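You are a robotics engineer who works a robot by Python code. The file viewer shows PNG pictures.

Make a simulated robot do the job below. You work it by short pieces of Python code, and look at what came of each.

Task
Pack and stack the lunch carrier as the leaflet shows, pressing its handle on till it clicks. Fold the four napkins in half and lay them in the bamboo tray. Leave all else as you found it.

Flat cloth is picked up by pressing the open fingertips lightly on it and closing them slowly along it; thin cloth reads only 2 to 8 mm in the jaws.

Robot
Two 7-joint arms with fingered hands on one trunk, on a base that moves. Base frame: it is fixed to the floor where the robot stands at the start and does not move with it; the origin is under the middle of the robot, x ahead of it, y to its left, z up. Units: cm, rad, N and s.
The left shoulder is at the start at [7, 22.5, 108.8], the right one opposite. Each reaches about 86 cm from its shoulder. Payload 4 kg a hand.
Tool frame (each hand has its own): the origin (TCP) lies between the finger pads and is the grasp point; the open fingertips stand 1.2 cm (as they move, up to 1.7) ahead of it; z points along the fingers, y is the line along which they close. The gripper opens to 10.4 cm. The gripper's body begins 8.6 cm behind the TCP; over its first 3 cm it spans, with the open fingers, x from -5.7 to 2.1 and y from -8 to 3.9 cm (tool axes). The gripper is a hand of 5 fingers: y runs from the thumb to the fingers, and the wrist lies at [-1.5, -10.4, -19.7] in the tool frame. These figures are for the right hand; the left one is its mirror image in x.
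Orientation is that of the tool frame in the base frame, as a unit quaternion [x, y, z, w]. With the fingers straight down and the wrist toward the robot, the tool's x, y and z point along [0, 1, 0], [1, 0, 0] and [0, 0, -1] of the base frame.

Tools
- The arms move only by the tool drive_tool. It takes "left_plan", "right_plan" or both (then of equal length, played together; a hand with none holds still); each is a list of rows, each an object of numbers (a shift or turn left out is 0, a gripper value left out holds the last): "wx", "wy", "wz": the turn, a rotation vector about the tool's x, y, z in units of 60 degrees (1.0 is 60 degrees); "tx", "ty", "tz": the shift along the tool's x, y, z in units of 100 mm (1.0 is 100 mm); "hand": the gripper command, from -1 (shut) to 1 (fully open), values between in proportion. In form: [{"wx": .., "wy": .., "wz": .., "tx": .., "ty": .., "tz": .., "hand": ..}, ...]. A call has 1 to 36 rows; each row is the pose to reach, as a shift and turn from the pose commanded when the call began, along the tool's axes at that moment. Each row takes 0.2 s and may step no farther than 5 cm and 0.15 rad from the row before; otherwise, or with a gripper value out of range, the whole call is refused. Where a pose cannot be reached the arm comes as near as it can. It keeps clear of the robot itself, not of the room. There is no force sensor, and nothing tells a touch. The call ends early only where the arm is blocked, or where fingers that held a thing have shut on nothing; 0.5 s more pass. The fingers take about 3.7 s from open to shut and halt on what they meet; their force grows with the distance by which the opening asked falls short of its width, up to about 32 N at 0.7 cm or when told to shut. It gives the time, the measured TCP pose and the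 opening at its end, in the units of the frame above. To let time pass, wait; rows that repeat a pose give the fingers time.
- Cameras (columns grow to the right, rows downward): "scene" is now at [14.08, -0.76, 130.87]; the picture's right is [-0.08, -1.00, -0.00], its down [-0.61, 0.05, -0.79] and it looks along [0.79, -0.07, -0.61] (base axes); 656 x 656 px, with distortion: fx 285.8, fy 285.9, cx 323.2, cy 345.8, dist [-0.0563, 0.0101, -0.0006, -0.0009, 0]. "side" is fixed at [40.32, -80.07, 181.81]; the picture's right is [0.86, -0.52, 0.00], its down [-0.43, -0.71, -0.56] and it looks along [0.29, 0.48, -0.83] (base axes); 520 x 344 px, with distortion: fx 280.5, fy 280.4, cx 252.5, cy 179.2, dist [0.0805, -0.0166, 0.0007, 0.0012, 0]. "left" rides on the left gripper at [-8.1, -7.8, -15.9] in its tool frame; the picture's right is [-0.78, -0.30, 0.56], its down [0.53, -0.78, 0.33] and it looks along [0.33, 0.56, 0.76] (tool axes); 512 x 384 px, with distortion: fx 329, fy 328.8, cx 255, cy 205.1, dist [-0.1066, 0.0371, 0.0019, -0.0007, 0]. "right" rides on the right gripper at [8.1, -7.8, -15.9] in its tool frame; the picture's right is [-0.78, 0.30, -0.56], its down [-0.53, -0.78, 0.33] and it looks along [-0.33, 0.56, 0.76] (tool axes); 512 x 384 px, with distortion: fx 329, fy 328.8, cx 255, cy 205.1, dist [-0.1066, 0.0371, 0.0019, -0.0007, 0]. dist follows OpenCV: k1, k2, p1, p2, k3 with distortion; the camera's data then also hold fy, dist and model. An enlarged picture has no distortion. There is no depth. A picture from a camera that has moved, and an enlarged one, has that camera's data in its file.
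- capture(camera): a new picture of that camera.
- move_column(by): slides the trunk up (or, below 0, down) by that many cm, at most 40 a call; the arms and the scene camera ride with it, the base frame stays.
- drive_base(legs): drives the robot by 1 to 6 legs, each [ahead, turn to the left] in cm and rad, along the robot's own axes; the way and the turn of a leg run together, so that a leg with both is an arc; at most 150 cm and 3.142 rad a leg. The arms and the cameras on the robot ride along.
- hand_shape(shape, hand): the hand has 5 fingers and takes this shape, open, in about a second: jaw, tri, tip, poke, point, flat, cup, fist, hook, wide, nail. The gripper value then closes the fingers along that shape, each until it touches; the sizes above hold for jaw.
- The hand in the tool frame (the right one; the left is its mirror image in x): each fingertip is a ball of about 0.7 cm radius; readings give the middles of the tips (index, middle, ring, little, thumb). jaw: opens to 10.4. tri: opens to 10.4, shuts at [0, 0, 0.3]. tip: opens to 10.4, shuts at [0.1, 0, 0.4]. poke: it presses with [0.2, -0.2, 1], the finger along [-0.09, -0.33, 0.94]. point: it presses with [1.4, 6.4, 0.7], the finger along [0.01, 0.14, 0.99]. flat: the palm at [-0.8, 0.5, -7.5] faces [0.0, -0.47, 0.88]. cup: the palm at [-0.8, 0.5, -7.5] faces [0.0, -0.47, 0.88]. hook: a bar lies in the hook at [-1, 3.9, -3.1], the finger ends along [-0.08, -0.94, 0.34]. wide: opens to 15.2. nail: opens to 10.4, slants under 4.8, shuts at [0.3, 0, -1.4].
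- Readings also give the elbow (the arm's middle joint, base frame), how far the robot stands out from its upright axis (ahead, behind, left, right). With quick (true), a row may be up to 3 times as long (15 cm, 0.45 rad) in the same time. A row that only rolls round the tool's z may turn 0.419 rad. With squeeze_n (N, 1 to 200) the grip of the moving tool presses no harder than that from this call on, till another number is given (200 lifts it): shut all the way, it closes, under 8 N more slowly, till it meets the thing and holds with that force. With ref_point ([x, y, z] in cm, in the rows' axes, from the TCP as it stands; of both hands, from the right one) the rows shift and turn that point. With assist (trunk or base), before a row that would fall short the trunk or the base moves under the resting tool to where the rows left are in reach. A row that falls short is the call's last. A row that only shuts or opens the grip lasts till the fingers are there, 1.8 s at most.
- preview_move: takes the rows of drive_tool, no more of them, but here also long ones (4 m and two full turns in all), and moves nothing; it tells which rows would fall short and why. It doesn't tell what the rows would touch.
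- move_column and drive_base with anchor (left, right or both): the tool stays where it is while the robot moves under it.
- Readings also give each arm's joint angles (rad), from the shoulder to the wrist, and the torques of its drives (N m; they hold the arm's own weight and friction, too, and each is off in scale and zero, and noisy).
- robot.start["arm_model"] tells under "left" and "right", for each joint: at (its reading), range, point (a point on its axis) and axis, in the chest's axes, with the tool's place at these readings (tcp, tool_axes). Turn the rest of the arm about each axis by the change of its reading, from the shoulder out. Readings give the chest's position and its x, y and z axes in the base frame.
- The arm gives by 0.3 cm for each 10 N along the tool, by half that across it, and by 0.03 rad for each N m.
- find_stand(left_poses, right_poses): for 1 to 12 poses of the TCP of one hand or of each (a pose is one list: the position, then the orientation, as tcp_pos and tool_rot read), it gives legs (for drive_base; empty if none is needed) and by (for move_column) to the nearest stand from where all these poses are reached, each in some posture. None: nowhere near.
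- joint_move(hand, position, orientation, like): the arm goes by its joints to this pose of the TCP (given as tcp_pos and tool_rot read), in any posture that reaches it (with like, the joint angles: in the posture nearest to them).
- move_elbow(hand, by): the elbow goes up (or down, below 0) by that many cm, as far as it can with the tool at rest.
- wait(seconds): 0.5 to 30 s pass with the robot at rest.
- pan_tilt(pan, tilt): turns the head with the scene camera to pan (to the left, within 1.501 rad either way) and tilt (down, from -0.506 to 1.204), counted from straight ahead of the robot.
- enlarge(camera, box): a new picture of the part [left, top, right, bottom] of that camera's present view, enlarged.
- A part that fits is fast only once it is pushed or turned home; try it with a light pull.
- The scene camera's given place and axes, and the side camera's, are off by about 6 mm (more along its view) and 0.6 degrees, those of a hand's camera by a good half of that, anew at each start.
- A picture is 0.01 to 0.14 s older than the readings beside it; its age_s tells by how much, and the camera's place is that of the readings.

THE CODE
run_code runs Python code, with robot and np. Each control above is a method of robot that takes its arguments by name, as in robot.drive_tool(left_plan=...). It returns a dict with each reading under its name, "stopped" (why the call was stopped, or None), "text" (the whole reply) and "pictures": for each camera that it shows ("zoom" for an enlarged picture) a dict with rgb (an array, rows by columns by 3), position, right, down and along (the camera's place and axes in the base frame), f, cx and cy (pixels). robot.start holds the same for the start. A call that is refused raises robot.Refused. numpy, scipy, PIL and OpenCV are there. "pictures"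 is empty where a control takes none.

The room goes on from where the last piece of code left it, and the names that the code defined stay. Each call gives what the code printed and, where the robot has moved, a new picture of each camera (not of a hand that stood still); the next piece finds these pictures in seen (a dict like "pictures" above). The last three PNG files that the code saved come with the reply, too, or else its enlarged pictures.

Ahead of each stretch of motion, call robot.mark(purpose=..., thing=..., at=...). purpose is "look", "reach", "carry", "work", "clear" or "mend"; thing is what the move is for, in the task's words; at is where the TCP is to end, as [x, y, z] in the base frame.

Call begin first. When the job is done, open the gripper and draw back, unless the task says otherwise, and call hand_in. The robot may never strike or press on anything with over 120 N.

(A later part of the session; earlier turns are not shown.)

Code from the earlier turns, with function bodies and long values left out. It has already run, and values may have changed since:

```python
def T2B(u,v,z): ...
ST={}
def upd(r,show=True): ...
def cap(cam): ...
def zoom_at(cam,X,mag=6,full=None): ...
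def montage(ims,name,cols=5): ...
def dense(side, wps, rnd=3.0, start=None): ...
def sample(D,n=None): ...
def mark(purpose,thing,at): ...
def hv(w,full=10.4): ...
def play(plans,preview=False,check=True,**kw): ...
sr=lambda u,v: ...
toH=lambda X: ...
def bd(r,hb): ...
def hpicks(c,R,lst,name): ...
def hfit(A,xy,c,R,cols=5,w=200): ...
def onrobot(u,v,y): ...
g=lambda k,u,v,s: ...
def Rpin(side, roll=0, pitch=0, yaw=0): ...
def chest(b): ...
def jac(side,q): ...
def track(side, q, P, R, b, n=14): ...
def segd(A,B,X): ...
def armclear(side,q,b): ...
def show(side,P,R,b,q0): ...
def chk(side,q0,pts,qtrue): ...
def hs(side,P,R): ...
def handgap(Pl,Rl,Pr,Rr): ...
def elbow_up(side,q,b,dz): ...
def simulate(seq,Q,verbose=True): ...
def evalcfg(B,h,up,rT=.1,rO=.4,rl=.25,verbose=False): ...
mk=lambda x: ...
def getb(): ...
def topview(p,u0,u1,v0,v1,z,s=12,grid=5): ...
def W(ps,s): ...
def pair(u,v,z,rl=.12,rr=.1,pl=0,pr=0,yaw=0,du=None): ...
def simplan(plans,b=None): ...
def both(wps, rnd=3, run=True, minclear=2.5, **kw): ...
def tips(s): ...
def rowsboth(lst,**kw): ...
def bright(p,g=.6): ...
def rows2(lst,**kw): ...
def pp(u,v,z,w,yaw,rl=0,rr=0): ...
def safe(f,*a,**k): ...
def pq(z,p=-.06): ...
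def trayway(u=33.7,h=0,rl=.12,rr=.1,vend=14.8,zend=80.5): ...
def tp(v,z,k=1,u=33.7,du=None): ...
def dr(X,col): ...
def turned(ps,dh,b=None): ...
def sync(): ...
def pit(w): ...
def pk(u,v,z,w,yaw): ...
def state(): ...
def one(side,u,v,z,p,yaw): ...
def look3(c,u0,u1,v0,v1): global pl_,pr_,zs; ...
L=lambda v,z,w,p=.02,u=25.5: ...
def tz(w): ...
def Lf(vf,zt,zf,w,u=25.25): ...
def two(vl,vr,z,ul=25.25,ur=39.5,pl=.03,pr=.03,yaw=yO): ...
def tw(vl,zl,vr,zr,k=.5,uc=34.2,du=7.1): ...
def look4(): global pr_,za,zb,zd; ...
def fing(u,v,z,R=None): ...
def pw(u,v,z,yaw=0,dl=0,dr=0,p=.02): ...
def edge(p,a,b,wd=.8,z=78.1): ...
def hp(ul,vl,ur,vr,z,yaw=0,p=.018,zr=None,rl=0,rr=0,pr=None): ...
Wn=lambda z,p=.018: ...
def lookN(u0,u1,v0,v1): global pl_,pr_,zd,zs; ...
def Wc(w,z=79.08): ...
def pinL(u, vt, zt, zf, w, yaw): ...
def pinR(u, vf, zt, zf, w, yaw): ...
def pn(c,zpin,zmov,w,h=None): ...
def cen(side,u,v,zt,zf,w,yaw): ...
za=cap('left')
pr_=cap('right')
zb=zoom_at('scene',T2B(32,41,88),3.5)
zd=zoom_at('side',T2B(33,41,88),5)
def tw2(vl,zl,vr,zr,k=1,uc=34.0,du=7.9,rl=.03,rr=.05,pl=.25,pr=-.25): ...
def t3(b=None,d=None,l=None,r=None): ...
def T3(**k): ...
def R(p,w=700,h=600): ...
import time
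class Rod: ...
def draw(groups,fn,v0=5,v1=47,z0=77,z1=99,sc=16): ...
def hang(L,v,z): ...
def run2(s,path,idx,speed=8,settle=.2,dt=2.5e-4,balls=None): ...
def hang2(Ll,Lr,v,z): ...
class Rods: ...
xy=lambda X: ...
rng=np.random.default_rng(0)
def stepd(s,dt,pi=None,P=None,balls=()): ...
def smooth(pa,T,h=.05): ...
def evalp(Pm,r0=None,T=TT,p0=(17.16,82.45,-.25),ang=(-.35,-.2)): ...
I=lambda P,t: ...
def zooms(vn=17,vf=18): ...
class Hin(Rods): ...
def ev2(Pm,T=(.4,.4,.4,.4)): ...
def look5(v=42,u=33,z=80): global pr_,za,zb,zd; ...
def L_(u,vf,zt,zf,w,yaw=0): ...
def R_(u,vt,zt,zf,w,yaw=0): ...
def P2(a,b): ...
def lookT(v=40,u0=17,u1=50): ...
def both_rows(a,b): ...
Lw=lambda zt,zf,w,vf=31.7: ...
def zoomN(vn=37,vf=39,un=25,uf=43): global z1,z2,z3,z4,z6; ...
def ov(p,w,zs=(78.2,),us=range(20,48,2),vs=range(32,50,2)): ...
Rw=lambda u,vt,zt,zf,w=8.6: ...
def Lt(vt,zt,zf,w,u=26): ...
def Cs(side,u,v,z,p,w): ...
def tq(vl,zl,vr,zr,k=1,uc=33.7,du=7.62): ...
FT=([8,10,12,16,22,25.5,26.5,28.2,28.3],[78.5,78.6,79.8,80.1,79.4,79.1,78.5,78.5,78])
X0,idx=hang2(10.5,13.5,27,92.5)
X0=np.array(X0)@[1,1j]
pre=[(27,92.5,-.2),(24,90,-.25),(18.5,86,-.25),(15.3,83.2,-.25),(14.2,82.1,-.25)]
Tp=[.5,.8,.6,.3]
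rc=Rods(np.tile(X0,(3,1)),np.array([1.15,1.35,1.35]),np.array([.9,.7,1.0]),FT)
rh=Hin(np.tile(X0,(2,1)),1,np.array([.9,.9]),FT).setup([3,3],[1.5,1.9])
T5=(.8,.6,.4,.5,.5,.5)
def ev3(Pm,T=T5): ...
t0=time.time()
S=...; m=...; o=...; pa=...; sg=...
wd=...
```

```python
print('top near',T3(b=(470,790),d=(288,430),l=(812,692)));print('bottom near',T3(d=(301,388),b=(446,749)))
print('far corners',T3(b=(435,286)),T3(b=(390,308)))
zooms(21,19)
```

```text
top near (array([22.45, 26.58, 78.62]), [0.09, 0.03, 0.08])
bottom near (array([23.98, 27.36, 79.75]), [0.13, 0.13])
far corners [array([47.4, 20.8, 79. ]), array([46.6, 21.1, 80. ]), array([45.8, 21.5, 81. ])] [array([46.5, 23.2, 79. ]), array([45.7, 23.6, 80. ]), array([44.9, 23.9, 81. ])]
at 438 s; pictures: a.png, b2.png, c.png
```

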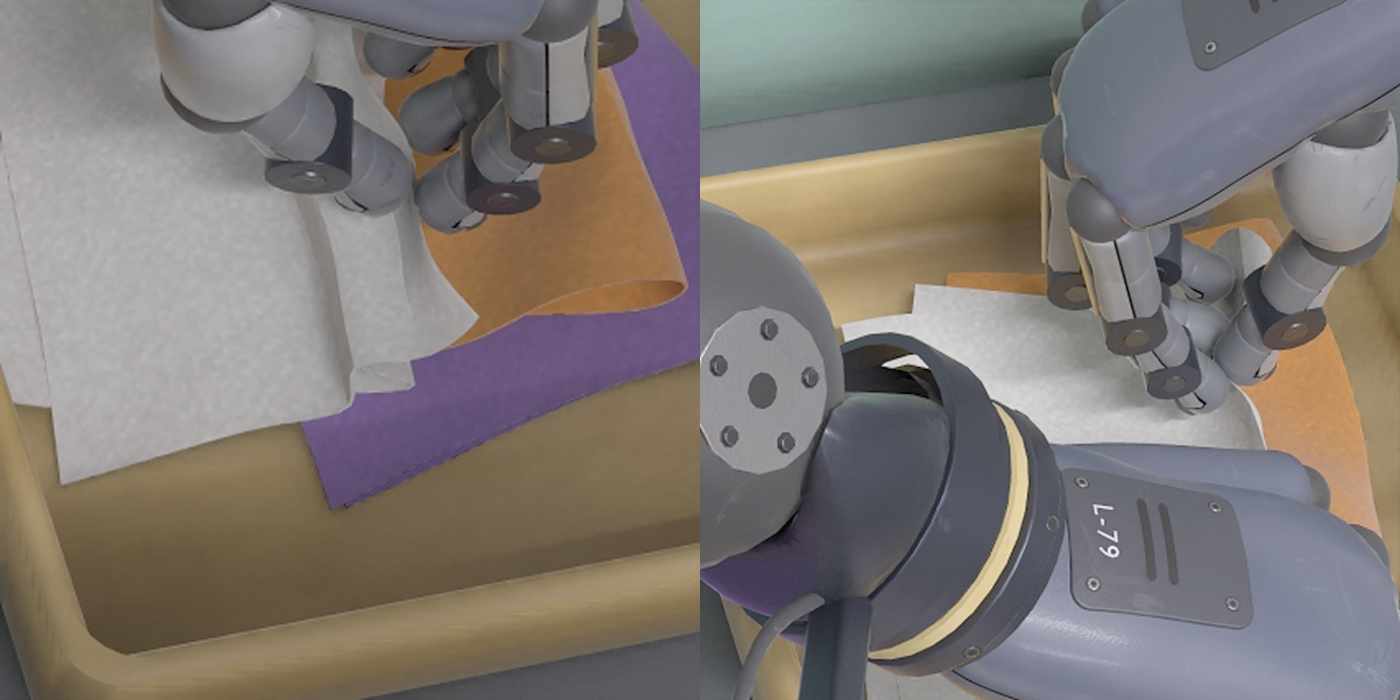

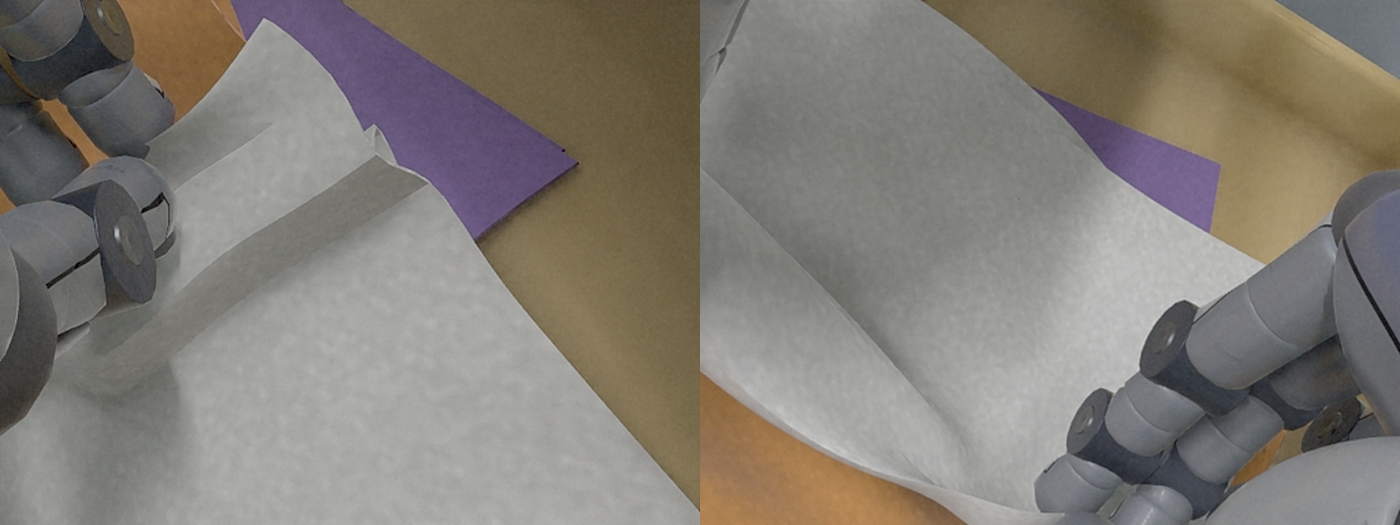

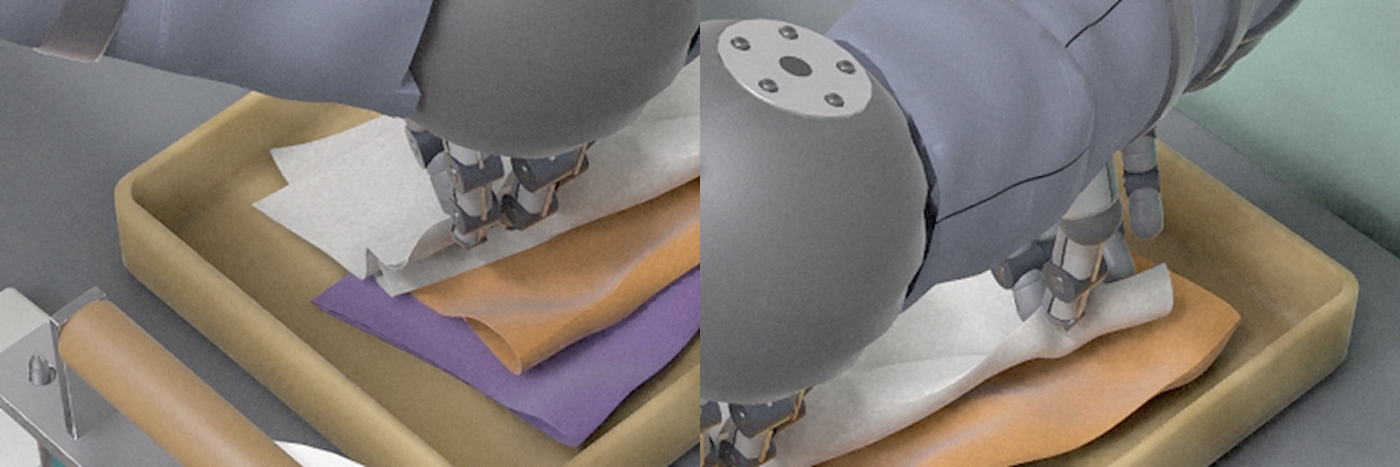

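```python
def tr(vl,zl,vr,zr,k=1,ul=26.3,ur=40.9,yaw=-.2): return {'left':(np.array([ul,vl,zl]),Rpin('left',0,.25*k,yaw)),'right':(np.array([ur,vr,zr]),Rpin('right',0,-.25*k,yaw))}
lst=[(tr(18.7,81.9,14.5,82.55),-1),(tr(18.2,81.8,14.2,82.5),-1),(tr(18.2,81.8,14.2,82.55),hv(1.2)),(tr(18.1,81.9,14.1,82.65),hv(1.8)),(tr(17.9,82,13.7,82.75),hv(2)),(tr(17.5,82.1,12.9,82.8),hv(2)),(tr(17.1,82.3,12.1,82.85),hv(2)),(tr(16.9,82.9,11.6,83.1),hv(2)),(tr(17,84.2,11.7,84.2),hv(2.3)),(tr(17.8,86,12.6,86),hv(2.7))]
simplan({s:[(*W(ps,s),0) for ps,h in lst] for s in('left','right')})
mark('clear','white napkin',T2B(26.3,17.8,86))
safe(rows2,lst)
mark('reach','red napkin',T2B(20,48,90))
safe(both,[(tr(24,89,21,89,.8,25.5,41,-.1),hv(4),3),(hp(20,48,36,46,90),hv(8),4)],rnd=4)
look4();state()
montage([topview(bright(p),17,50,7,30,79.9,s=20,grid=5)[0] for p in (za,zb,zd)],'t.png',3)
```

```text
sim left clear 31.6 margin (0.19, 2) j6min 0.72 err 0.0 q [ 1.02 -0.15 -1.48  1.03  1.67 -0.73 -0.88]
  sim right clear 4.9 margin (0.85, 6) j6min 1.09 err 0.0 q [ 1.2   0.79 -1.45  1.11  1.78 -1.16 -1.21]
  hand gap 7.1
left t 441.3 at [86.32 -0.62 85.85] err [-0.031 -0.02  -0.15 ] rot err [0.001 0.004 0.001] open 2.89 q [1.028, -0.147, -1.492, 1.03, 1.679, -0.723, -0.874] chest z 124.44
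right t 441.3 at [101.56  -2.66  86.01] err [-0.168 -0.125  0.01 ] rot err [-0.001  0.006 -0.004] open 2.59 q [1.208, 0.792, -1.473, 1.115, 1.792, -1.15, -1.199] chest z 124.44
  sim left clear 33.4 margin (0.28, 2) j6min 0.66 err 0.0 q [ 1.22  0.76 -1.69  2.12  1.28 -0.74 -0.19]
  sim right clear 5.7 margin (0.81, 2) j6min 0.94 err 0.0 q [ 1.21  0.41 -1.49  1.41  1.7  -0.94 -0.78]
  hand gap 7.5
left t 444.1 at [73.62 27.51 89.94] err [-0.077 -0.025 -0.06 ] rot err [-0.002 -0.     0.001] open 7.78 q [1.19, 0.766, -1.66, 2.121, 1.267, -0.764, -0.192] chest z 124.46
right t 444.1 at [89.65 29.03 89.94] err [-0.102  0.003 -0.06 ] rot err [-0.002  0.004 -0.004] open 7.94 q [1.197, 0.407, -1.47, 1.41, 1.684, -0.948, -0.764] chest z 124.46
left open 7.78 tcp [19.92 47.99 89.94] tips [[19.35, 43.34, 89.67], [21.06, 43.28, 89.67], [19.91, 52.74, 89.61]] tq [ 9.23  2.3   5.2  -3.37  0.48  0.24 -0.11]
right open 7.94 tcp [35.9  46.02 89.94] tips [[35.3, 50.74, 89.62], [37.02, 50.76, 89.62], [35.91, 41.26, 89.54]] tq [ 7.81 -0.72  3.62 -1.05  0.5   0.2  -0.03]
at 444 s; pictures: scene, right, left, side, b.png, d.png, t.png
```

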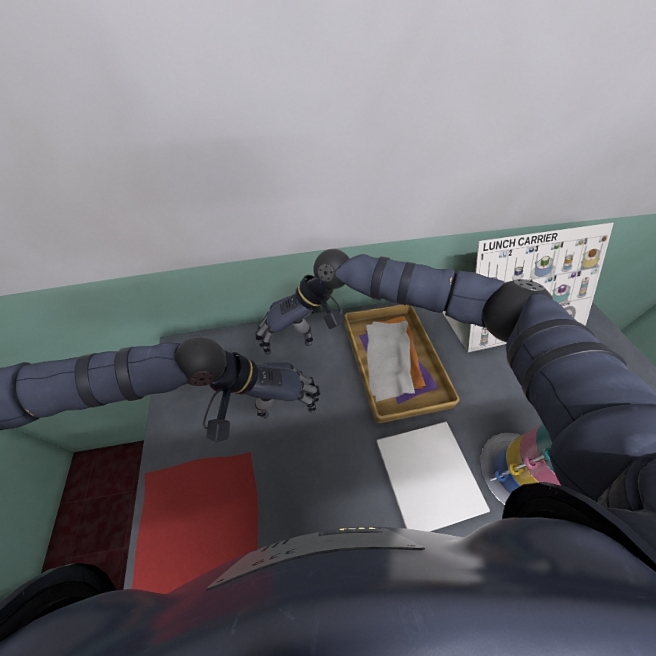

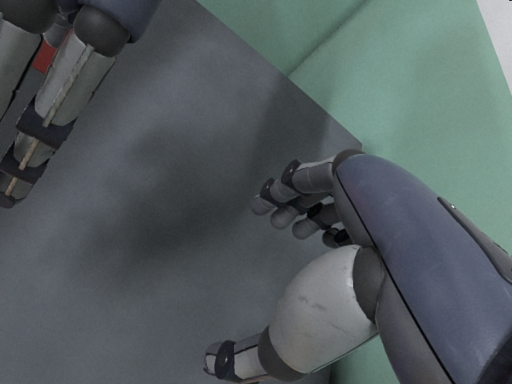

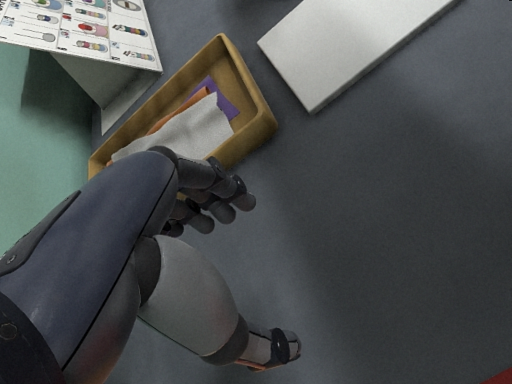

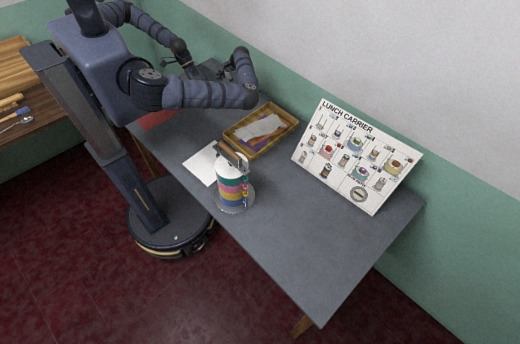

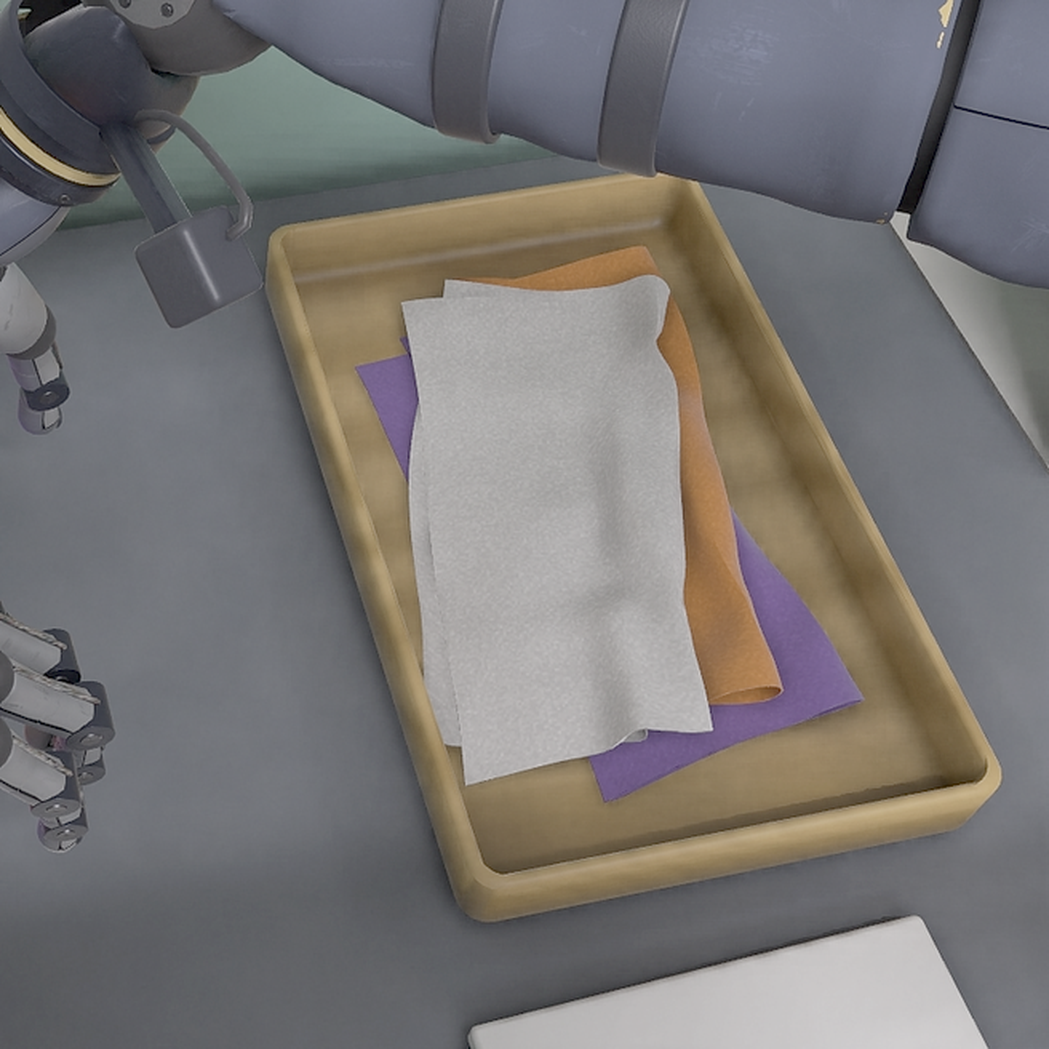

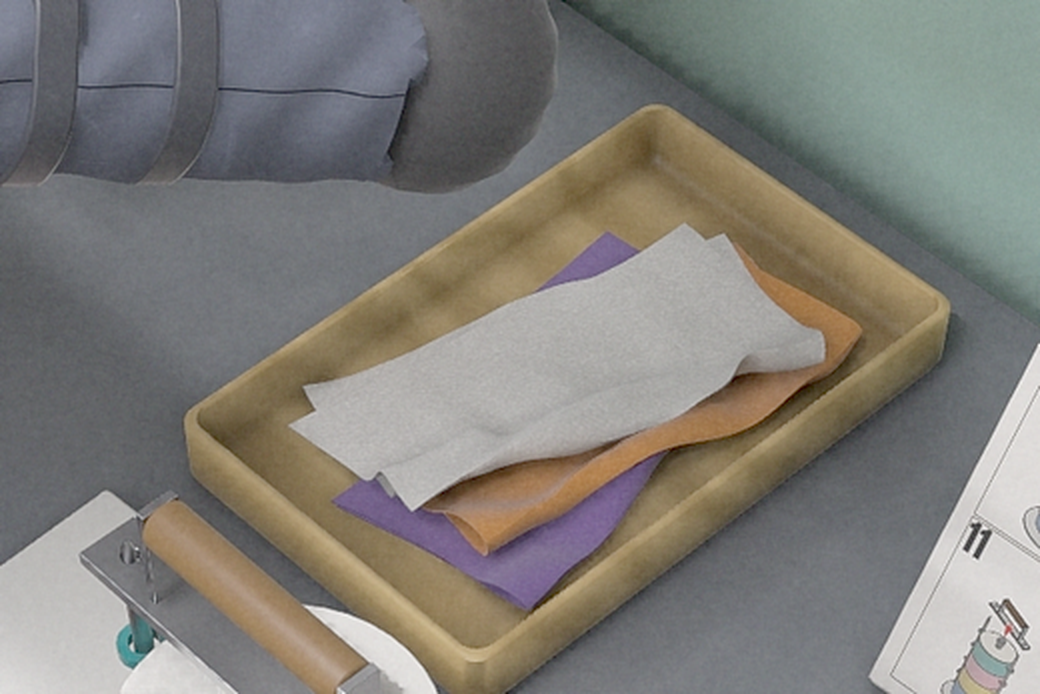

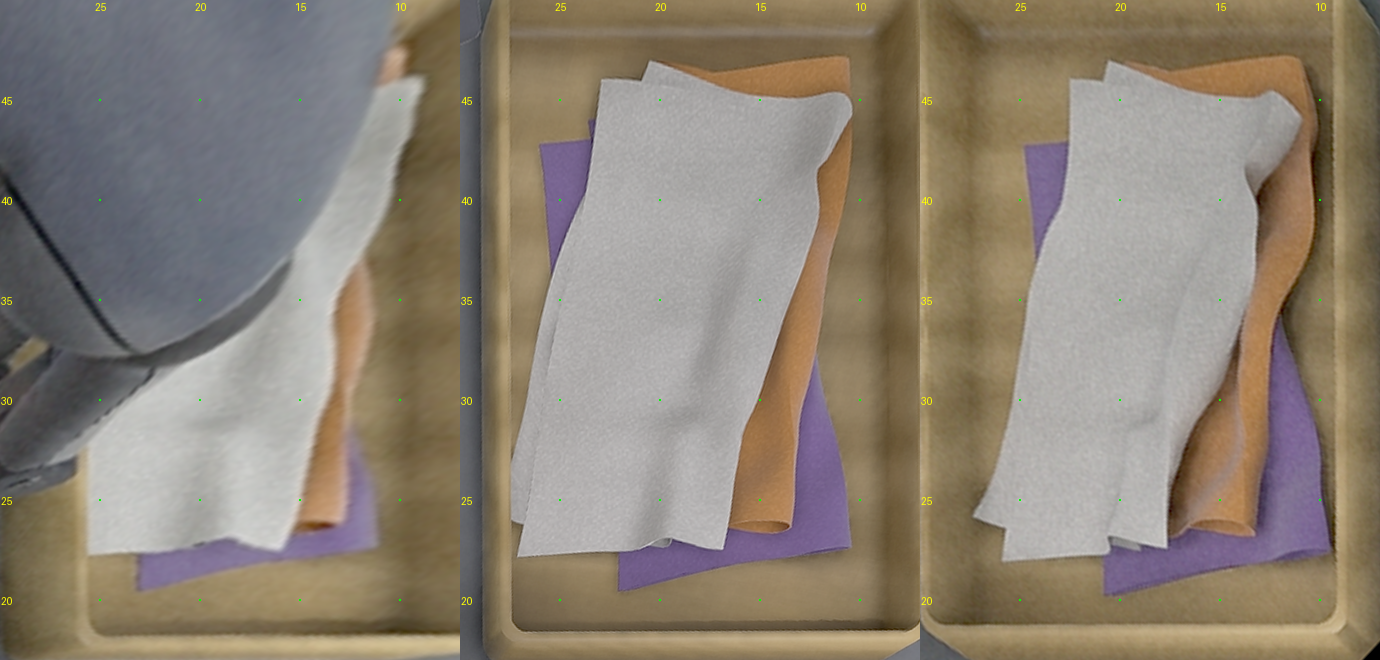

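```python
print(getb())
zs=zoom_at('scene',T2B(6,70,78),2.5);zd=zoom_at('side',T2B(5,70,78),6)
montage([topview(bright(p),-14,22,52,88,78.1,s=18,grid=5)[0] for p in (zs,zd)],'t.png',2)
```

```text
(np.float64(-16.38387947639712), np.float64(46.032095490199566), -0.036922886615542216, np.float64(124.46))
at 444 s; pictures: t.png
```

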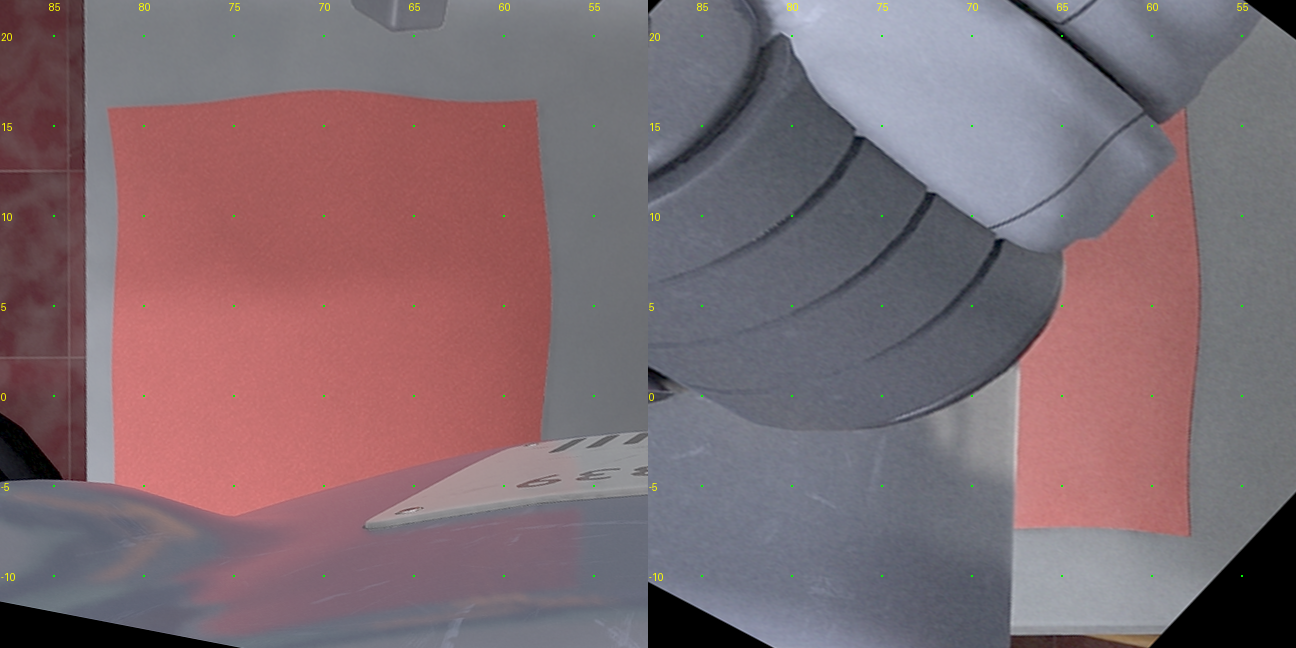

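```python
b0=getb();Q0={s:np.array(ST[s+'_joint angles']) for s in('left','right')}
for dz,dh in((10,0),(13,0),(16.5,0),(13,.25),(16.5,.25)):
    b=(b0[0],b0[1],b0[2]+dh,b0[3]+dz);print('dz',dz,'dh',dh)
    seq=[('mid',b,hp(8,60,24,59,93)),('hover',b,hp(-3.3,68.3,12.5,71.7,82)),('press',b,hp(-3.3,68.3,12.5,71.7,79.2)),('pinch',b,hp(-3.3,70,12.5,72,79.2)),('lift',b,hp(0,69,15.8,70,90)),('out',b,hp(12,56,27.8,56,94)),('tray',b,hp(26,38,41.8,38,95))]
    simulate(seq,Q0)
```

```text
dz 10 dh 0
mid       | l e0.0 mg0.17(j4) j4 2.35 cl52 el[  3.  98. 126.] | r e0.0 mg0.57(j2) j4 1.54 cl17 el[ 19.  19. 119.] gap7.9
hover     | l e0.0 mg0.18(j4) j4 2.10 cl59 el[ -3.  99. 125.] | r e0.0 mg0.18(j2) j4 1.17 cl18 el[ 12.  32. 112.] gap5.2
press     | l e0.0 mg0.42(j4) j4 2.00 cl61 el[ -3.  99. 123.] | r e0.0 mg0.16(j2) j4 1.06 cl19 el[ 11.  32. 111.] gap5.2
pinch     | l e0.0 mg0.51(j4) j4 1.98 cl61 el[ -2.  99. 124.] | r e0.0 mg0.14(j2) j4 1.05 cl20 el[ 11.  33. 111.] gap6.0
lift      | l e0.0 mg0.00(j3) j4 2.32 cl61 el[ -4. 101. 132.] | r e0.0 mg0.17(j2) j4 1.39 cl19 el[ 16.  29. 115.] gap6.6
out       | l e0.0 mg0.00(j3) j4 2.28 cl56 el[ 17.  90. 134.] | r e0.0 mg0.32(j2) j4 1.49 cl17 el[ 19.  17. 120.] gap7.2
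tray      | l e0.0 mg0.01(j3) j4 1.69 cl45 el[ 24.  69. 138.] | r e0.0 mg0.67(j2) j4 1.06 cl15 el[ 18.  11. 122.] gap7.2
dz 13 dh 0
mid       | l e0.0 mg0.24(j4) j4 2.26 cl53 el[  4.  97. 128.] | r e0.0 mg0.56(j2) j4 1.47 cl18 el[ 18.  19. 120.] gap7.9
hover     | l e0.0 mg0.27(j4) j4 1.99 cl59 el[ -3.  99. 126.] | r e0.0 mg0.16(j2) j4 1.05 cl19 el[ 11.  32. 114.] gap5.2
press     | l e0.0 mg0.53(j4) j4 1.89 cl63 el[ -3.  98. 124.] | r e0.0 mg0.12(j2) j4 0.92 cl21 el[  9.  34. 113.] gap5.2
pinch     | l e0.0 mg0.63(j4) j4 1.87 cl63 el[ -2.  98. 125.] | r e0.0 mg0.11(j2) j4 0.90 cl21 el[  9.  34. 113.] gap6.0
lift      | l e0.0 mg0.08(j3) j4 2.23 cl63 el[ -1. 100. 133.] | r e0.0 mg0.13(j2) j4 1.31 cl21 el[ 15.  29. 117.] gap6.6
out       | l e0.0 mg0.08(j3) j4 2.20 cl56 el[ 14.  92. 132.] | r e0.0 mg0.31(j2) j4 1.42 cl18 el[ 18.  17. 121.] gap7.2
tray      | l e0.0 mg0.02(j3) j4 1.62 cl45 el[ 24.  66. 140.] | r e0.0 mg0.65(j2) j4 0.98 cl17 el[ 17.  12. 123.] gap7.2
dz 16.5 dh 0
mid       | l e0.0 mg0.31(j4) j4 2.16 cl54 el[  4.  96. 129.] | r e0.0 mg0.53(j2) j4 1.37 cl20 el[ 17.  20. 122.] gap7.9
hover     | l e0.0 mg0.38(j4) j4 1.86 cl59 el[ -3.  97. 127.] | r e0.0 mg0.11(j2) j4 0.88 cl20 el[  9.  34. 116.] gap5.2
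press     | l e0.0 mg0.66(j4) j4 1.75 cl65 el[ -2.  96. 125.] | r e0.0 mg0.06(j2) j4 0.70 cl23 el[  5.  36. 115.] gap5.2
pinch     | l e0.0 mg0.65(j3) j4 1.73 cl65 el[ -1.  97. 125.] | r e0.0 mg0.05(j2) j4 0.68 cl23 el[  5.  36. 114.] gap6.0
lift      | l e0.0 mg0.29(j3) j4 2.11 cl65 el[  0.  99. 134.] | r e0.0 mg0.07(j2) j4 1.20 cl23 el[ 14.  30. 119.] gap6.6
out       | l e0.0 mg0.34(j3) j4 2.10 cl56 el[ 11.  93. 130.] | r e0.0 mg0.29(j2) j4 1.33 cl20 el[ 17.  18. 123.] gap7.2
tray      | l e0.0 mg0.45(j4) j4 1.54 cl45 el[ 22.  75. 129.] | r e0.0 mg0.62(j2) j4 0.86 cl19 el[ 17.  14. 125.] gap7.2
dz 13 dh 0.25
mid       | l e0.0 mg0.36(j4) j4 2.13 cl59 el[ -1.  97. 125.] | r e0.0 mg0.82(j4) j4 1.70 cl21 el[ 23.  18. 121.] gap7.9
hover     | l e0.0 mg0.39(j4) j4 1.95 cl59 el[ -8.  99. 124.] | r e0.0 mg0.41(j2) j4 1.28 cl21 el[ 15.  32. 112.] gap5.2
press     | l e0.0 mg0.39(j3) j4 1.85 cl65 el[ -6.  98. 123.] | r e0.0 mg0.38(j2) j4 1.16 cl22 el[ 14.  33. 112.] gap5.2
pinch     | l e0.0 mg0.34(j3) j4 1.83 cl65 el[ -7.  99. 124.] | r e0.0 mg0.37(j2) j4 1.15 cl22 el[ 14.  33. 112.] gap6.0
lift      | l e0.0 mg0.31(j3) j4 2.16 cl65 el[ -8. 101. 130.] | r e0.0 mg0.39(j2) j4 1.53 cl22 el[ 20.  29. 115.] gap6.6
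out       | l e0.0 mg0.35(j4) j4 2.05 cl56 el[  5.  94. 126.] | r e0.0 mg0.58(j2) j4 1.66 cl21 el[ 23.  16. 122.] gap7.2
tray      | l e0.0 mg0.46(j2) j4 1.38 cl45 el[ 15.  76. 124.] | r e0.0 mg0.87(j4) j4 1.30 cl20 el[ 21.   9. 125.] gap7.2
dz 16.5 dh 0.25
mid       | l e0.0 mg0.39(j4) j4 2.03 cl59 el[ -1.  96. 127.] | r e0.0 mg0.82(j2) j4 1.61 cl23 el[ 22.  19. 123.] gap7.9
hover     | l e0.0 mg0.36(j3) j4 1.82 cl59 el[ -6.  98. 126.] | r e0.0 mg0.37(j2) j4 1.13 cl22 el[ 14.  33. 115.] gap5.2
press     | l e0.0 mg0.34(j3) j4 1.71 cl66 el[ -7.  97. 124.] | r e0.0 mg0.32(j2) j4 0.99 cl23 el[ 13.  34. 114.] gap5.2
pinch     | l e0.0 mg0.48(j3) j4 1.69 cl66 el[ -9.  97. 124.] | r e0.0 mg0.31(j2) j4 0.98 cl24 el[ 13.  34. 114.] gap6.0
lift      | l e0.0 mg0.37(j3) j4 2.05 cl67 el[ -7. 100. 131.] | r e0.0 mg0.34(j2) j4 1.42 cl23 el[ 18.  29. 117.] gap6.6
out       | l e0.0 mg0.43(j3) j4 1.95 cl56 el[  4.  93. 127.] | r e0.0 mg0.56(j2) j4 1.58 cl23 el[ 22.  17. 124.] gap7.2
tray      | l e0.0 mg0.44(j2) j4 1.29 cl45 el[ 14.  75. 125.] | r e0.0 mg0.93(j3) j4 1.21 cl22 el[ 21.  10. 127.] gap7.2
at 444 s; pictures: none, as the robot has not moved
```

```python
for dz,dh in((8,.25),(11,.25)):
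    b=(b0[0],b0[1],b0[2]+dh,b0[3]+dz);print('dz',dz,'dh',dh)
    simulate([(n,b,p) for n,_,p in seq],Q0)
mark('reach','red napkin',T2B(16,57,102))
r=upd(robot.move_column(by=12));print(r['stopped'])
r=upd(robot.drive_base(legs=[[0,.25]]));print(r['stopped']);sync();print(getb());state()
```

```text
dz 8 dh 0.25
mid       | l e0.0 mg0.26(j4) j4 2.26 cl58 el[ -2.  98. 122.] | r e0.0 mg0.71(j4) j4 1.81 cl19 el[ 24.  18. 118.] gap7.9
hover     | l e0.0 mg0.25(j4) j4 2.12 cl59 el[-11. 101. 122.] | r e0.0 mg0.44(j2) j4 1.45 cl19 el[ 18.  31. 109.] gap5.2
press     | l e0.0 mg0.40(j4) j4 2.03 cl63 el[ -9. 100. 121.] | r e0.0 mg0.42(j2) j4 1.36 cl20 el[ 17.  31. 108.] gap5.2
pinch     | l e0.0 mg0.43(j3) j4 2.01 cl63 el[ -9. 100. 122.] | r e0.0 mg0.42(j2) j4 1.34 cl20 el[ 17.  32. 108.] gap6.0
lift      | l e0.0 mg0.21(j4) j4 2.31 cl63 el[-12. 102. 127.] | r e0.0 mg0.43(j2) j4 1.65 cl20 el[ 22.  29. 113.] gap6.6
out       | l e0.0 mg0.21(j4) j4 2.16 cl56 el[  4.  95. 122.] | r e0.0 mg0.60(j2) j4 1.77 cl19 el[ 24.  15. 120.] gap7.2
tray      | l e0.0 mg0.41(j4) j4 1.48 cl45 el[ 16.  77. 121.] | r e0.0 mg0.76(j4) j4 1.41 cl17 el[ 21.   7. 122.] gap7.2
dz 11 dh 0.25
mid       | l e0.0 mg0.33(j4) j4 2.18 cl59 el[ -1.  98. 124.] | r e0.0 mg0.77(j4) j4 1.74 cl21 el[ 23.  18. 120.] gap7.9
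hover     | l e0.0 mg0.33(j4) j4 2.02 cl59 el[ -9. 100. 123.] | r e0.0 mg0.43(j2) j4 1.35 cl20 el[ 16.  31. 111.] gap5.2
press     | l e0.0 mg0.44(j3) j4 1.92 cl64 el[ -8.  99. 122.] | r e0.0 mg0.40(j2) j4 1.24 cl21 el[ 15.  32. 110.] gap5.2
pinch     | l e0.0 mg0.36(j3) j4 1.90 cl64 el[ -7.  99. 123.] | r e0.0 mg0.39(j2) j4 1.23 cl21 el[ 15.  32. 110.] gap6.0
lift      | l e0.0 mg0.29(j4) j4 2.22 cl64 el[-10. 102. 129.] | r e0.0 mg0.41(j2) j4 1.58 cl21 el[ 20.  29. 114.] gap6.6
out       | l e0.0 mg0.29(j4) j4 2.09 cl56 el[  4.  94. 124.] | r e0.0 mg0.59(j2) j4 1.71 cl20 el[ 23.  16. 121.] gap7.2
tray      | l e0.0 mg0.47(j2) j4 1.42 cl45 el[ 15.  76. 122.] | r e0.0 mg0.82(j4) j4 1.35 cl19 el[ 21.   8. 124.] gap7.2
None
None
(np.float64(-16.368654540545307), np.float64(46.008258516224075), 0.2185578224251752, np.float64(136.32))
left open 7.78 tcp [ 18.28  57.11 101.95] tips [[18.9, 52.47, 101.67], [20.57, 52.83, 101.67], [17.08, 61.7, 101.64]] tq [ 8.21  1.76  5.84 -3.36  0.56  0.32 -0.04]
right open 7.94 tcp [ 34.28  59.21 101.95] tips [[32.51, 63.63, 101.63], [34.17, 64.07, 101.64], [35.49, 54.61, 101.55]] tq [ 8.1  -1.38  3.21 -1.45  0.51  0.13  0.01]
at 448 s; pictures: scene, right, left, side
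```

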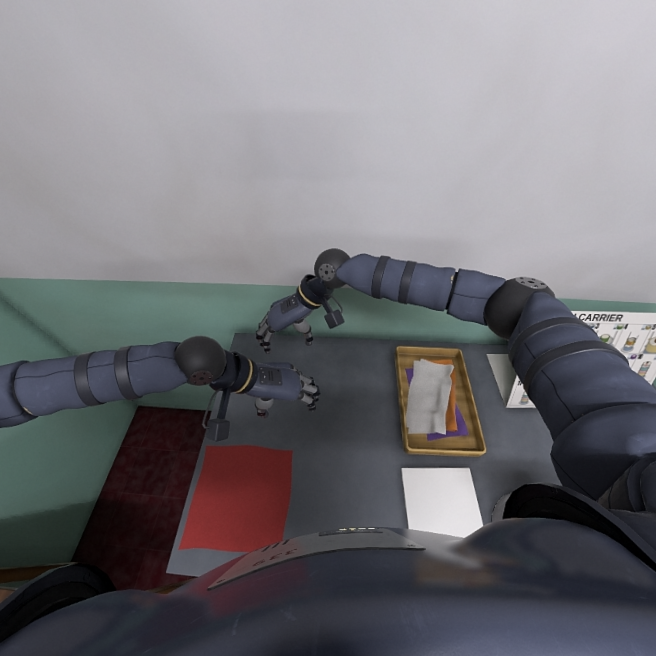

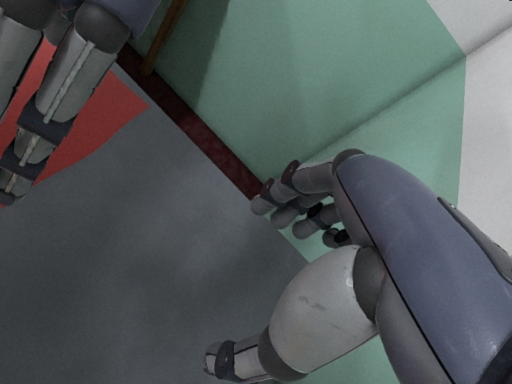

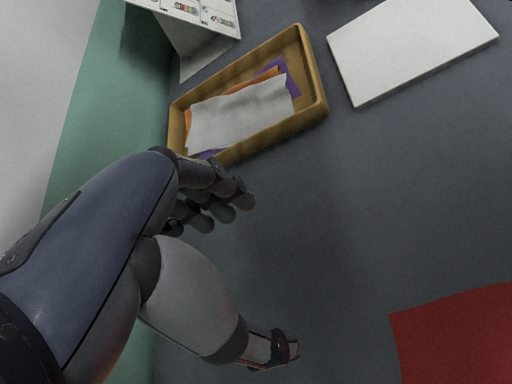

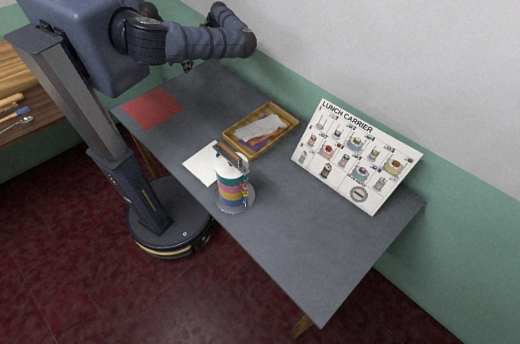

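```python
zs=zoom_at('scene',T2B(5,70,78),4);zd=zoom_at('side',T2B(5,70,78),6);za=cap('left');pr_=cap('right')
ims=[topview(bright(p),-12,21,54,86,78.1,s=12,grid=5) for p in (zs,zd,za,pr_)]
montage([i[0] for i in ims],'t.png',4)
for k in(0,1):
    raw=ims[k][1].astype(int);m=(raw[...,0]-raw[...,1])>35
    for u in(-6,-3.3,0,5,9,12.5,15):
        row=np.nonzero(m[int((21-u)*12)])[0];a,b=86-row.min()/12,86-row.max()/12;print(k,u,round(a,2),round(b,2),round((a+b)/2,2))
    for v in(60,70,80):
        col=np.nonzero(m[:,int((86-v)*12)])[0];print(' v',v,round(21-col.min()/12,1),round(21-col.max()/12,1))
wp=[(hp(7,64,23,66,92,yaw=.1),hv(8),4),({'left':pinL(-3.3,72.6,81.5,81.5,8,0),'right':R_(12.5,67.1,81,81,8)},hv(8),3)]
print(both(wp,rnd=4,run=False))
```

```text
0 -6 84.0 62.25 73.12
0 -3.3 86.0 58.0 72.0
0 0 86.0 57.75 71.88
0 5 86.0 57.42 71.71
0 9 85.42 57.58 71.5
0 12.5 84.17 57.92 71.04
0 15 84.42 58.17 71.29
 v 60 16.3 -5.1
 v 70 17.0 -11.4
 v 80 16.1 -7.8
1 -6 81.75 58.0 69.88
1 -3.3 81.67 58.0 69.83
1 0 81.83 57.83 69.83
1 5 81.67 57.42 69.54
1 9 81.42 57.67 69.54
1 12.5 81.58 58.0 69.79
1 15 81.92 58.17 70.04
 v 60 16.2 -7.5
 v 70 16.8 -7.4
 v 80 15.9 -7.8
  sim left clear 59.4 margin (0.33, 4) j6min 0.25 err 0.0 q [ 0.82  1.06 -2.1   1.99  1.21 -0.25 -0.95]
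  sim right clear 21.8 margin (0.41, 2) j6min 0.6 err 0.0 q [ 0.74  0.01 -1.72  1.29  0.63 -0.6   0.22]
  hand gap 4.5
12 rows; every row is in reach
left fingertips at the last pose, as now bent (base frame): [[47.1, 37.1, 81.5], [48.7, 37.5, 81.5], [50.4, 37.8, 81.9], [51.9, 38.1, 83.4], [45.6, 46.5, 81.4]]
right fingertips at the last pose, as now bent (base frame): [[59.7, 53.7, 81.0], [61.3, 54.0, 81.0], [63.0, 54.4, 81.3], [64.4, 54.5, 82.7], [62.3, 44.5, 80.9]]
True
at 448 s; pictures: scene, side, t.png
```

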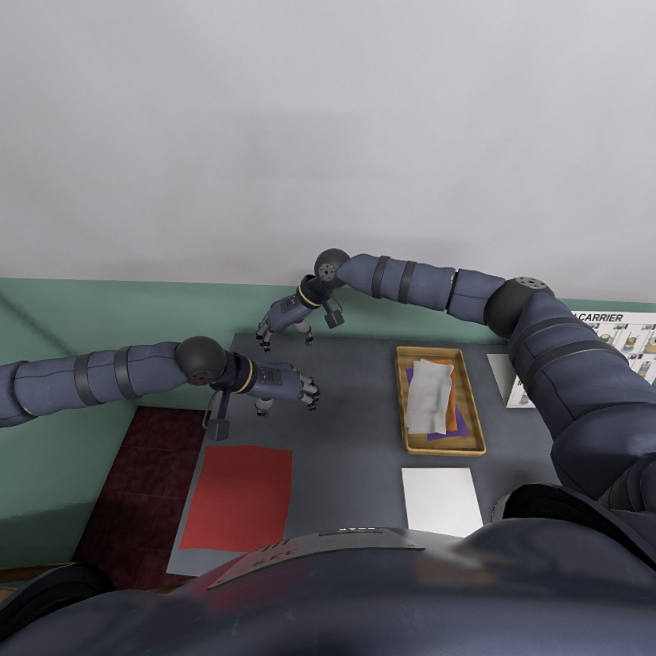

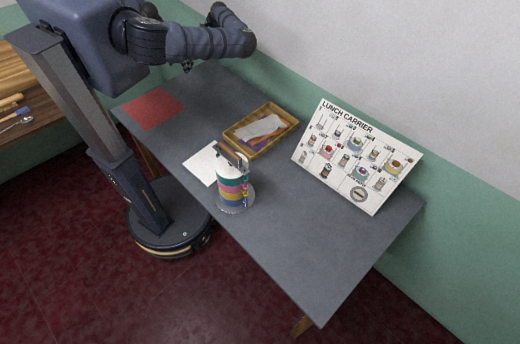

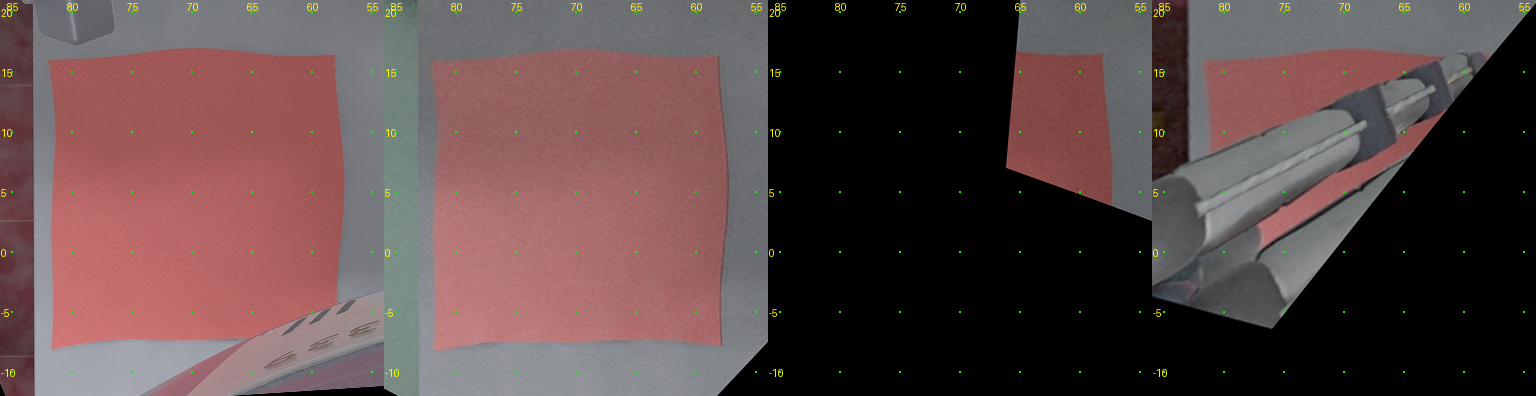

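```python
Lh=(pinL(-3.3,73,81.3,81.3,7.8,0),7.8)
wp=[(hp(7,64,23,66,92,yaw=.1),hv(7.8),4),({'left':Lh[0],'right':R_(12.5,66.9,80.3,80.3,7.8)},hv(7.8),3),({'left':Lh[0],'right':R_(12.5,66.9,78.56,78.62,7.8)},hv(7.8),.6)]
mark('reach','red napkin',T2B(12.5,71.6,79))
safe(both,wp,rnd=2);state()
```

```text
sim left clear 59.4 margin (0.33, 4) j6min 0.24 err 0.0 q [ 0.83  1.06 -2.11  1.97  1.27 -0.24 -1.01]
  sim right clear 21.4 margin (0.4, 2) j6min 0.53 err 0.0 q [ 0.71 -0.01 -1.74  1.21  0.63 -0.53  0.19]
  hand gap 0.3
Traceback (most recent call last):
  File "code216", line 4, in <module>
    safe(both,wp,rnd=2);state()
    ~~~~^^^^^^^^^^^^^^^
  File "code101", line 3, in safe
    try: return f(*a,**k)
                ~^^^^^^^^
  File "code93", line 23, in both
    assert o['right']>minclear and o['gap']>1.0
           ^^^^^^^^^^^^^^^^^^^^^^^^^^^^^^^^^^^^
AssertionError
at 448 s; pictures: none, as the robot has not moved
```

```python
UL,UR=-3.8,13.0
for zl in(79,80.3,81.3):
    print(zl,[round(handgap(*pinL(UL,vt,zl,zl,w,0),*pr),1) for vt,w,pr in((73,7.8,R_(UR,66.9,78.56,78.62,7.8)),(73,7.8,pinR(UR,76.2,78.56,78.62,4.8,0)),(73,4.8,pinR(UR,76.2,78.56,78.62,4.8,0)),(70.7,0,pinR(UR,72,78.56,78.62,0,0)))])
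Lh=(pinL(UL,73,80.6,80.6,7.8,0),7.8)
wp=[(hp(6.5,64,23.5,66,92,yaw=.1),hv(7.8),4),({'left':Lh[0],'right':R_(UR,66.9,80.3,80.3,7.8)},hv(7.8),3),({'left':Lh[0],'right':R_(UR,66.9,78.56,78.62,7.8)},hv(7.8),.6)]
safe(both,wp,rnd=2);state()
```

```text
79 [np.float64(5.4), np.float64(4.5), np.float64(5.4), np.float64(7.2)]
80.3 [np.float64(4.4), np.float64(3.8), np.float64(4.4), np.float64(6.4)]
81.3 [np.float64(3.7), np.float64(3.0), np.float64(3.7), np.float64(5.9)]
  sim left clear 59.4 margin (0.32, 4) j6min 0.21 err 0.0 q [ 0.82  1.05 -2.13  1.96  1.25 -0.21 -1.  ]
  sim right clear 21.6 margin (0.4, 2) j6min 0.52 err 0.0 q [ 0.71 -0.01 -1.74  1.2   0.66 -0.52  0.17]
  hand gap 0.9
Traceback (most recent call last):
  File "code217", line 6, in <module>
    safe(both,wp,rnd=2);state()
    ~~~~^^^^^^^^^^^^^^^
  File "code101", line 3, in safe
    try: return f(*a,**k)
                ~^^^^^^^^
  File "code93", line 23, in both
    assert o['right']>minclear and o['gap']>1.0
           ^^^^^^^^^^^^^^^^^^^^^^^^^^^^^^^^^^^^
AssertionError
at 448 s; pictures: none, as the robot has not moved
```

```python
wp=[(hp(6.5,64,23.5,66,92,yaw=.1),hv(7.8),4),({'left':Lh[0],'right':R_(UR,66.9,80.3,80.3,7.8)},hv(7.8),3)]
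Ds={s:dense(s,[(*W(ps,s),h,v) for ps,h,v in wp],2) for s in('left','right')};n=max(int(np.ceil(D[1][-1])) for D in Ds.values());pl={s:sample(D,n) for s,D in Ds.items()}
for zt,zf in((79.5,79.5),(78.95,79),(78.56,78.62)):
    ps={'left':Lh[0],'right':R_(UR,66.9,zt,zf,7.8)}
    for s in pl: pl[s].append((*W(ps,s),hv(7.8)))
o=simplan(pl);assert o['gap']>2
safe(play,pl);state()
```

```text
sim left clear 59.4 margin (0.32, 4) j6min 0.21 err 0.0 q [ 0.82  1.05 -2.13  1.96  1.25 -0.21 -1.  ]
  sim right clear 21.6 margin (0.4, 2) j6min 0.52 err 0.0 q [ 0.71 -0.01 -1.74  1.2   0.66 -0.52  0.17]
  hand gap 4.2
left t 451.5 at [46.08 42.21 80.94] err [ 0.002 -0.054  0.027] rot err [-0.003 -0.     0.001] open 7.61 q [0.826, 1.044, -2.14, 1.951, 1.271, -0.206, -1.016] chest z 136.41
right t 451.5 at [61.77 49.15 79.15] err [-0.016  0.105  0.247] rot err [-0.007 -0.002 -0.001] open 7.75 q [0.698, -0.009, -1.707, 1.197, 0.661, -0.546, 0.136] chest z 136.41
left open 7.61 tcp [-3.81 68.28 80.94] tips [[-4.38, 63.77, 80.68], [-2.71, 63.65, 80.65], [-3.82, 72.89, 80.57]] tq [ 1.02  6.47  0.47 -1.45  0.41 -0.17 -0.05]
right open 7.75 tcp [13.01 71.68 79.15] tips [[12.33, 76.32, 78.85], [14.08, 76.34, 78.89], [13.11, 66.97, 78.75]] tq [ 1.08 -4.7  -0.81 -0.09  0.   -0.14 -0.02]
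at 451 s; pictures: scene, right, left, side
```

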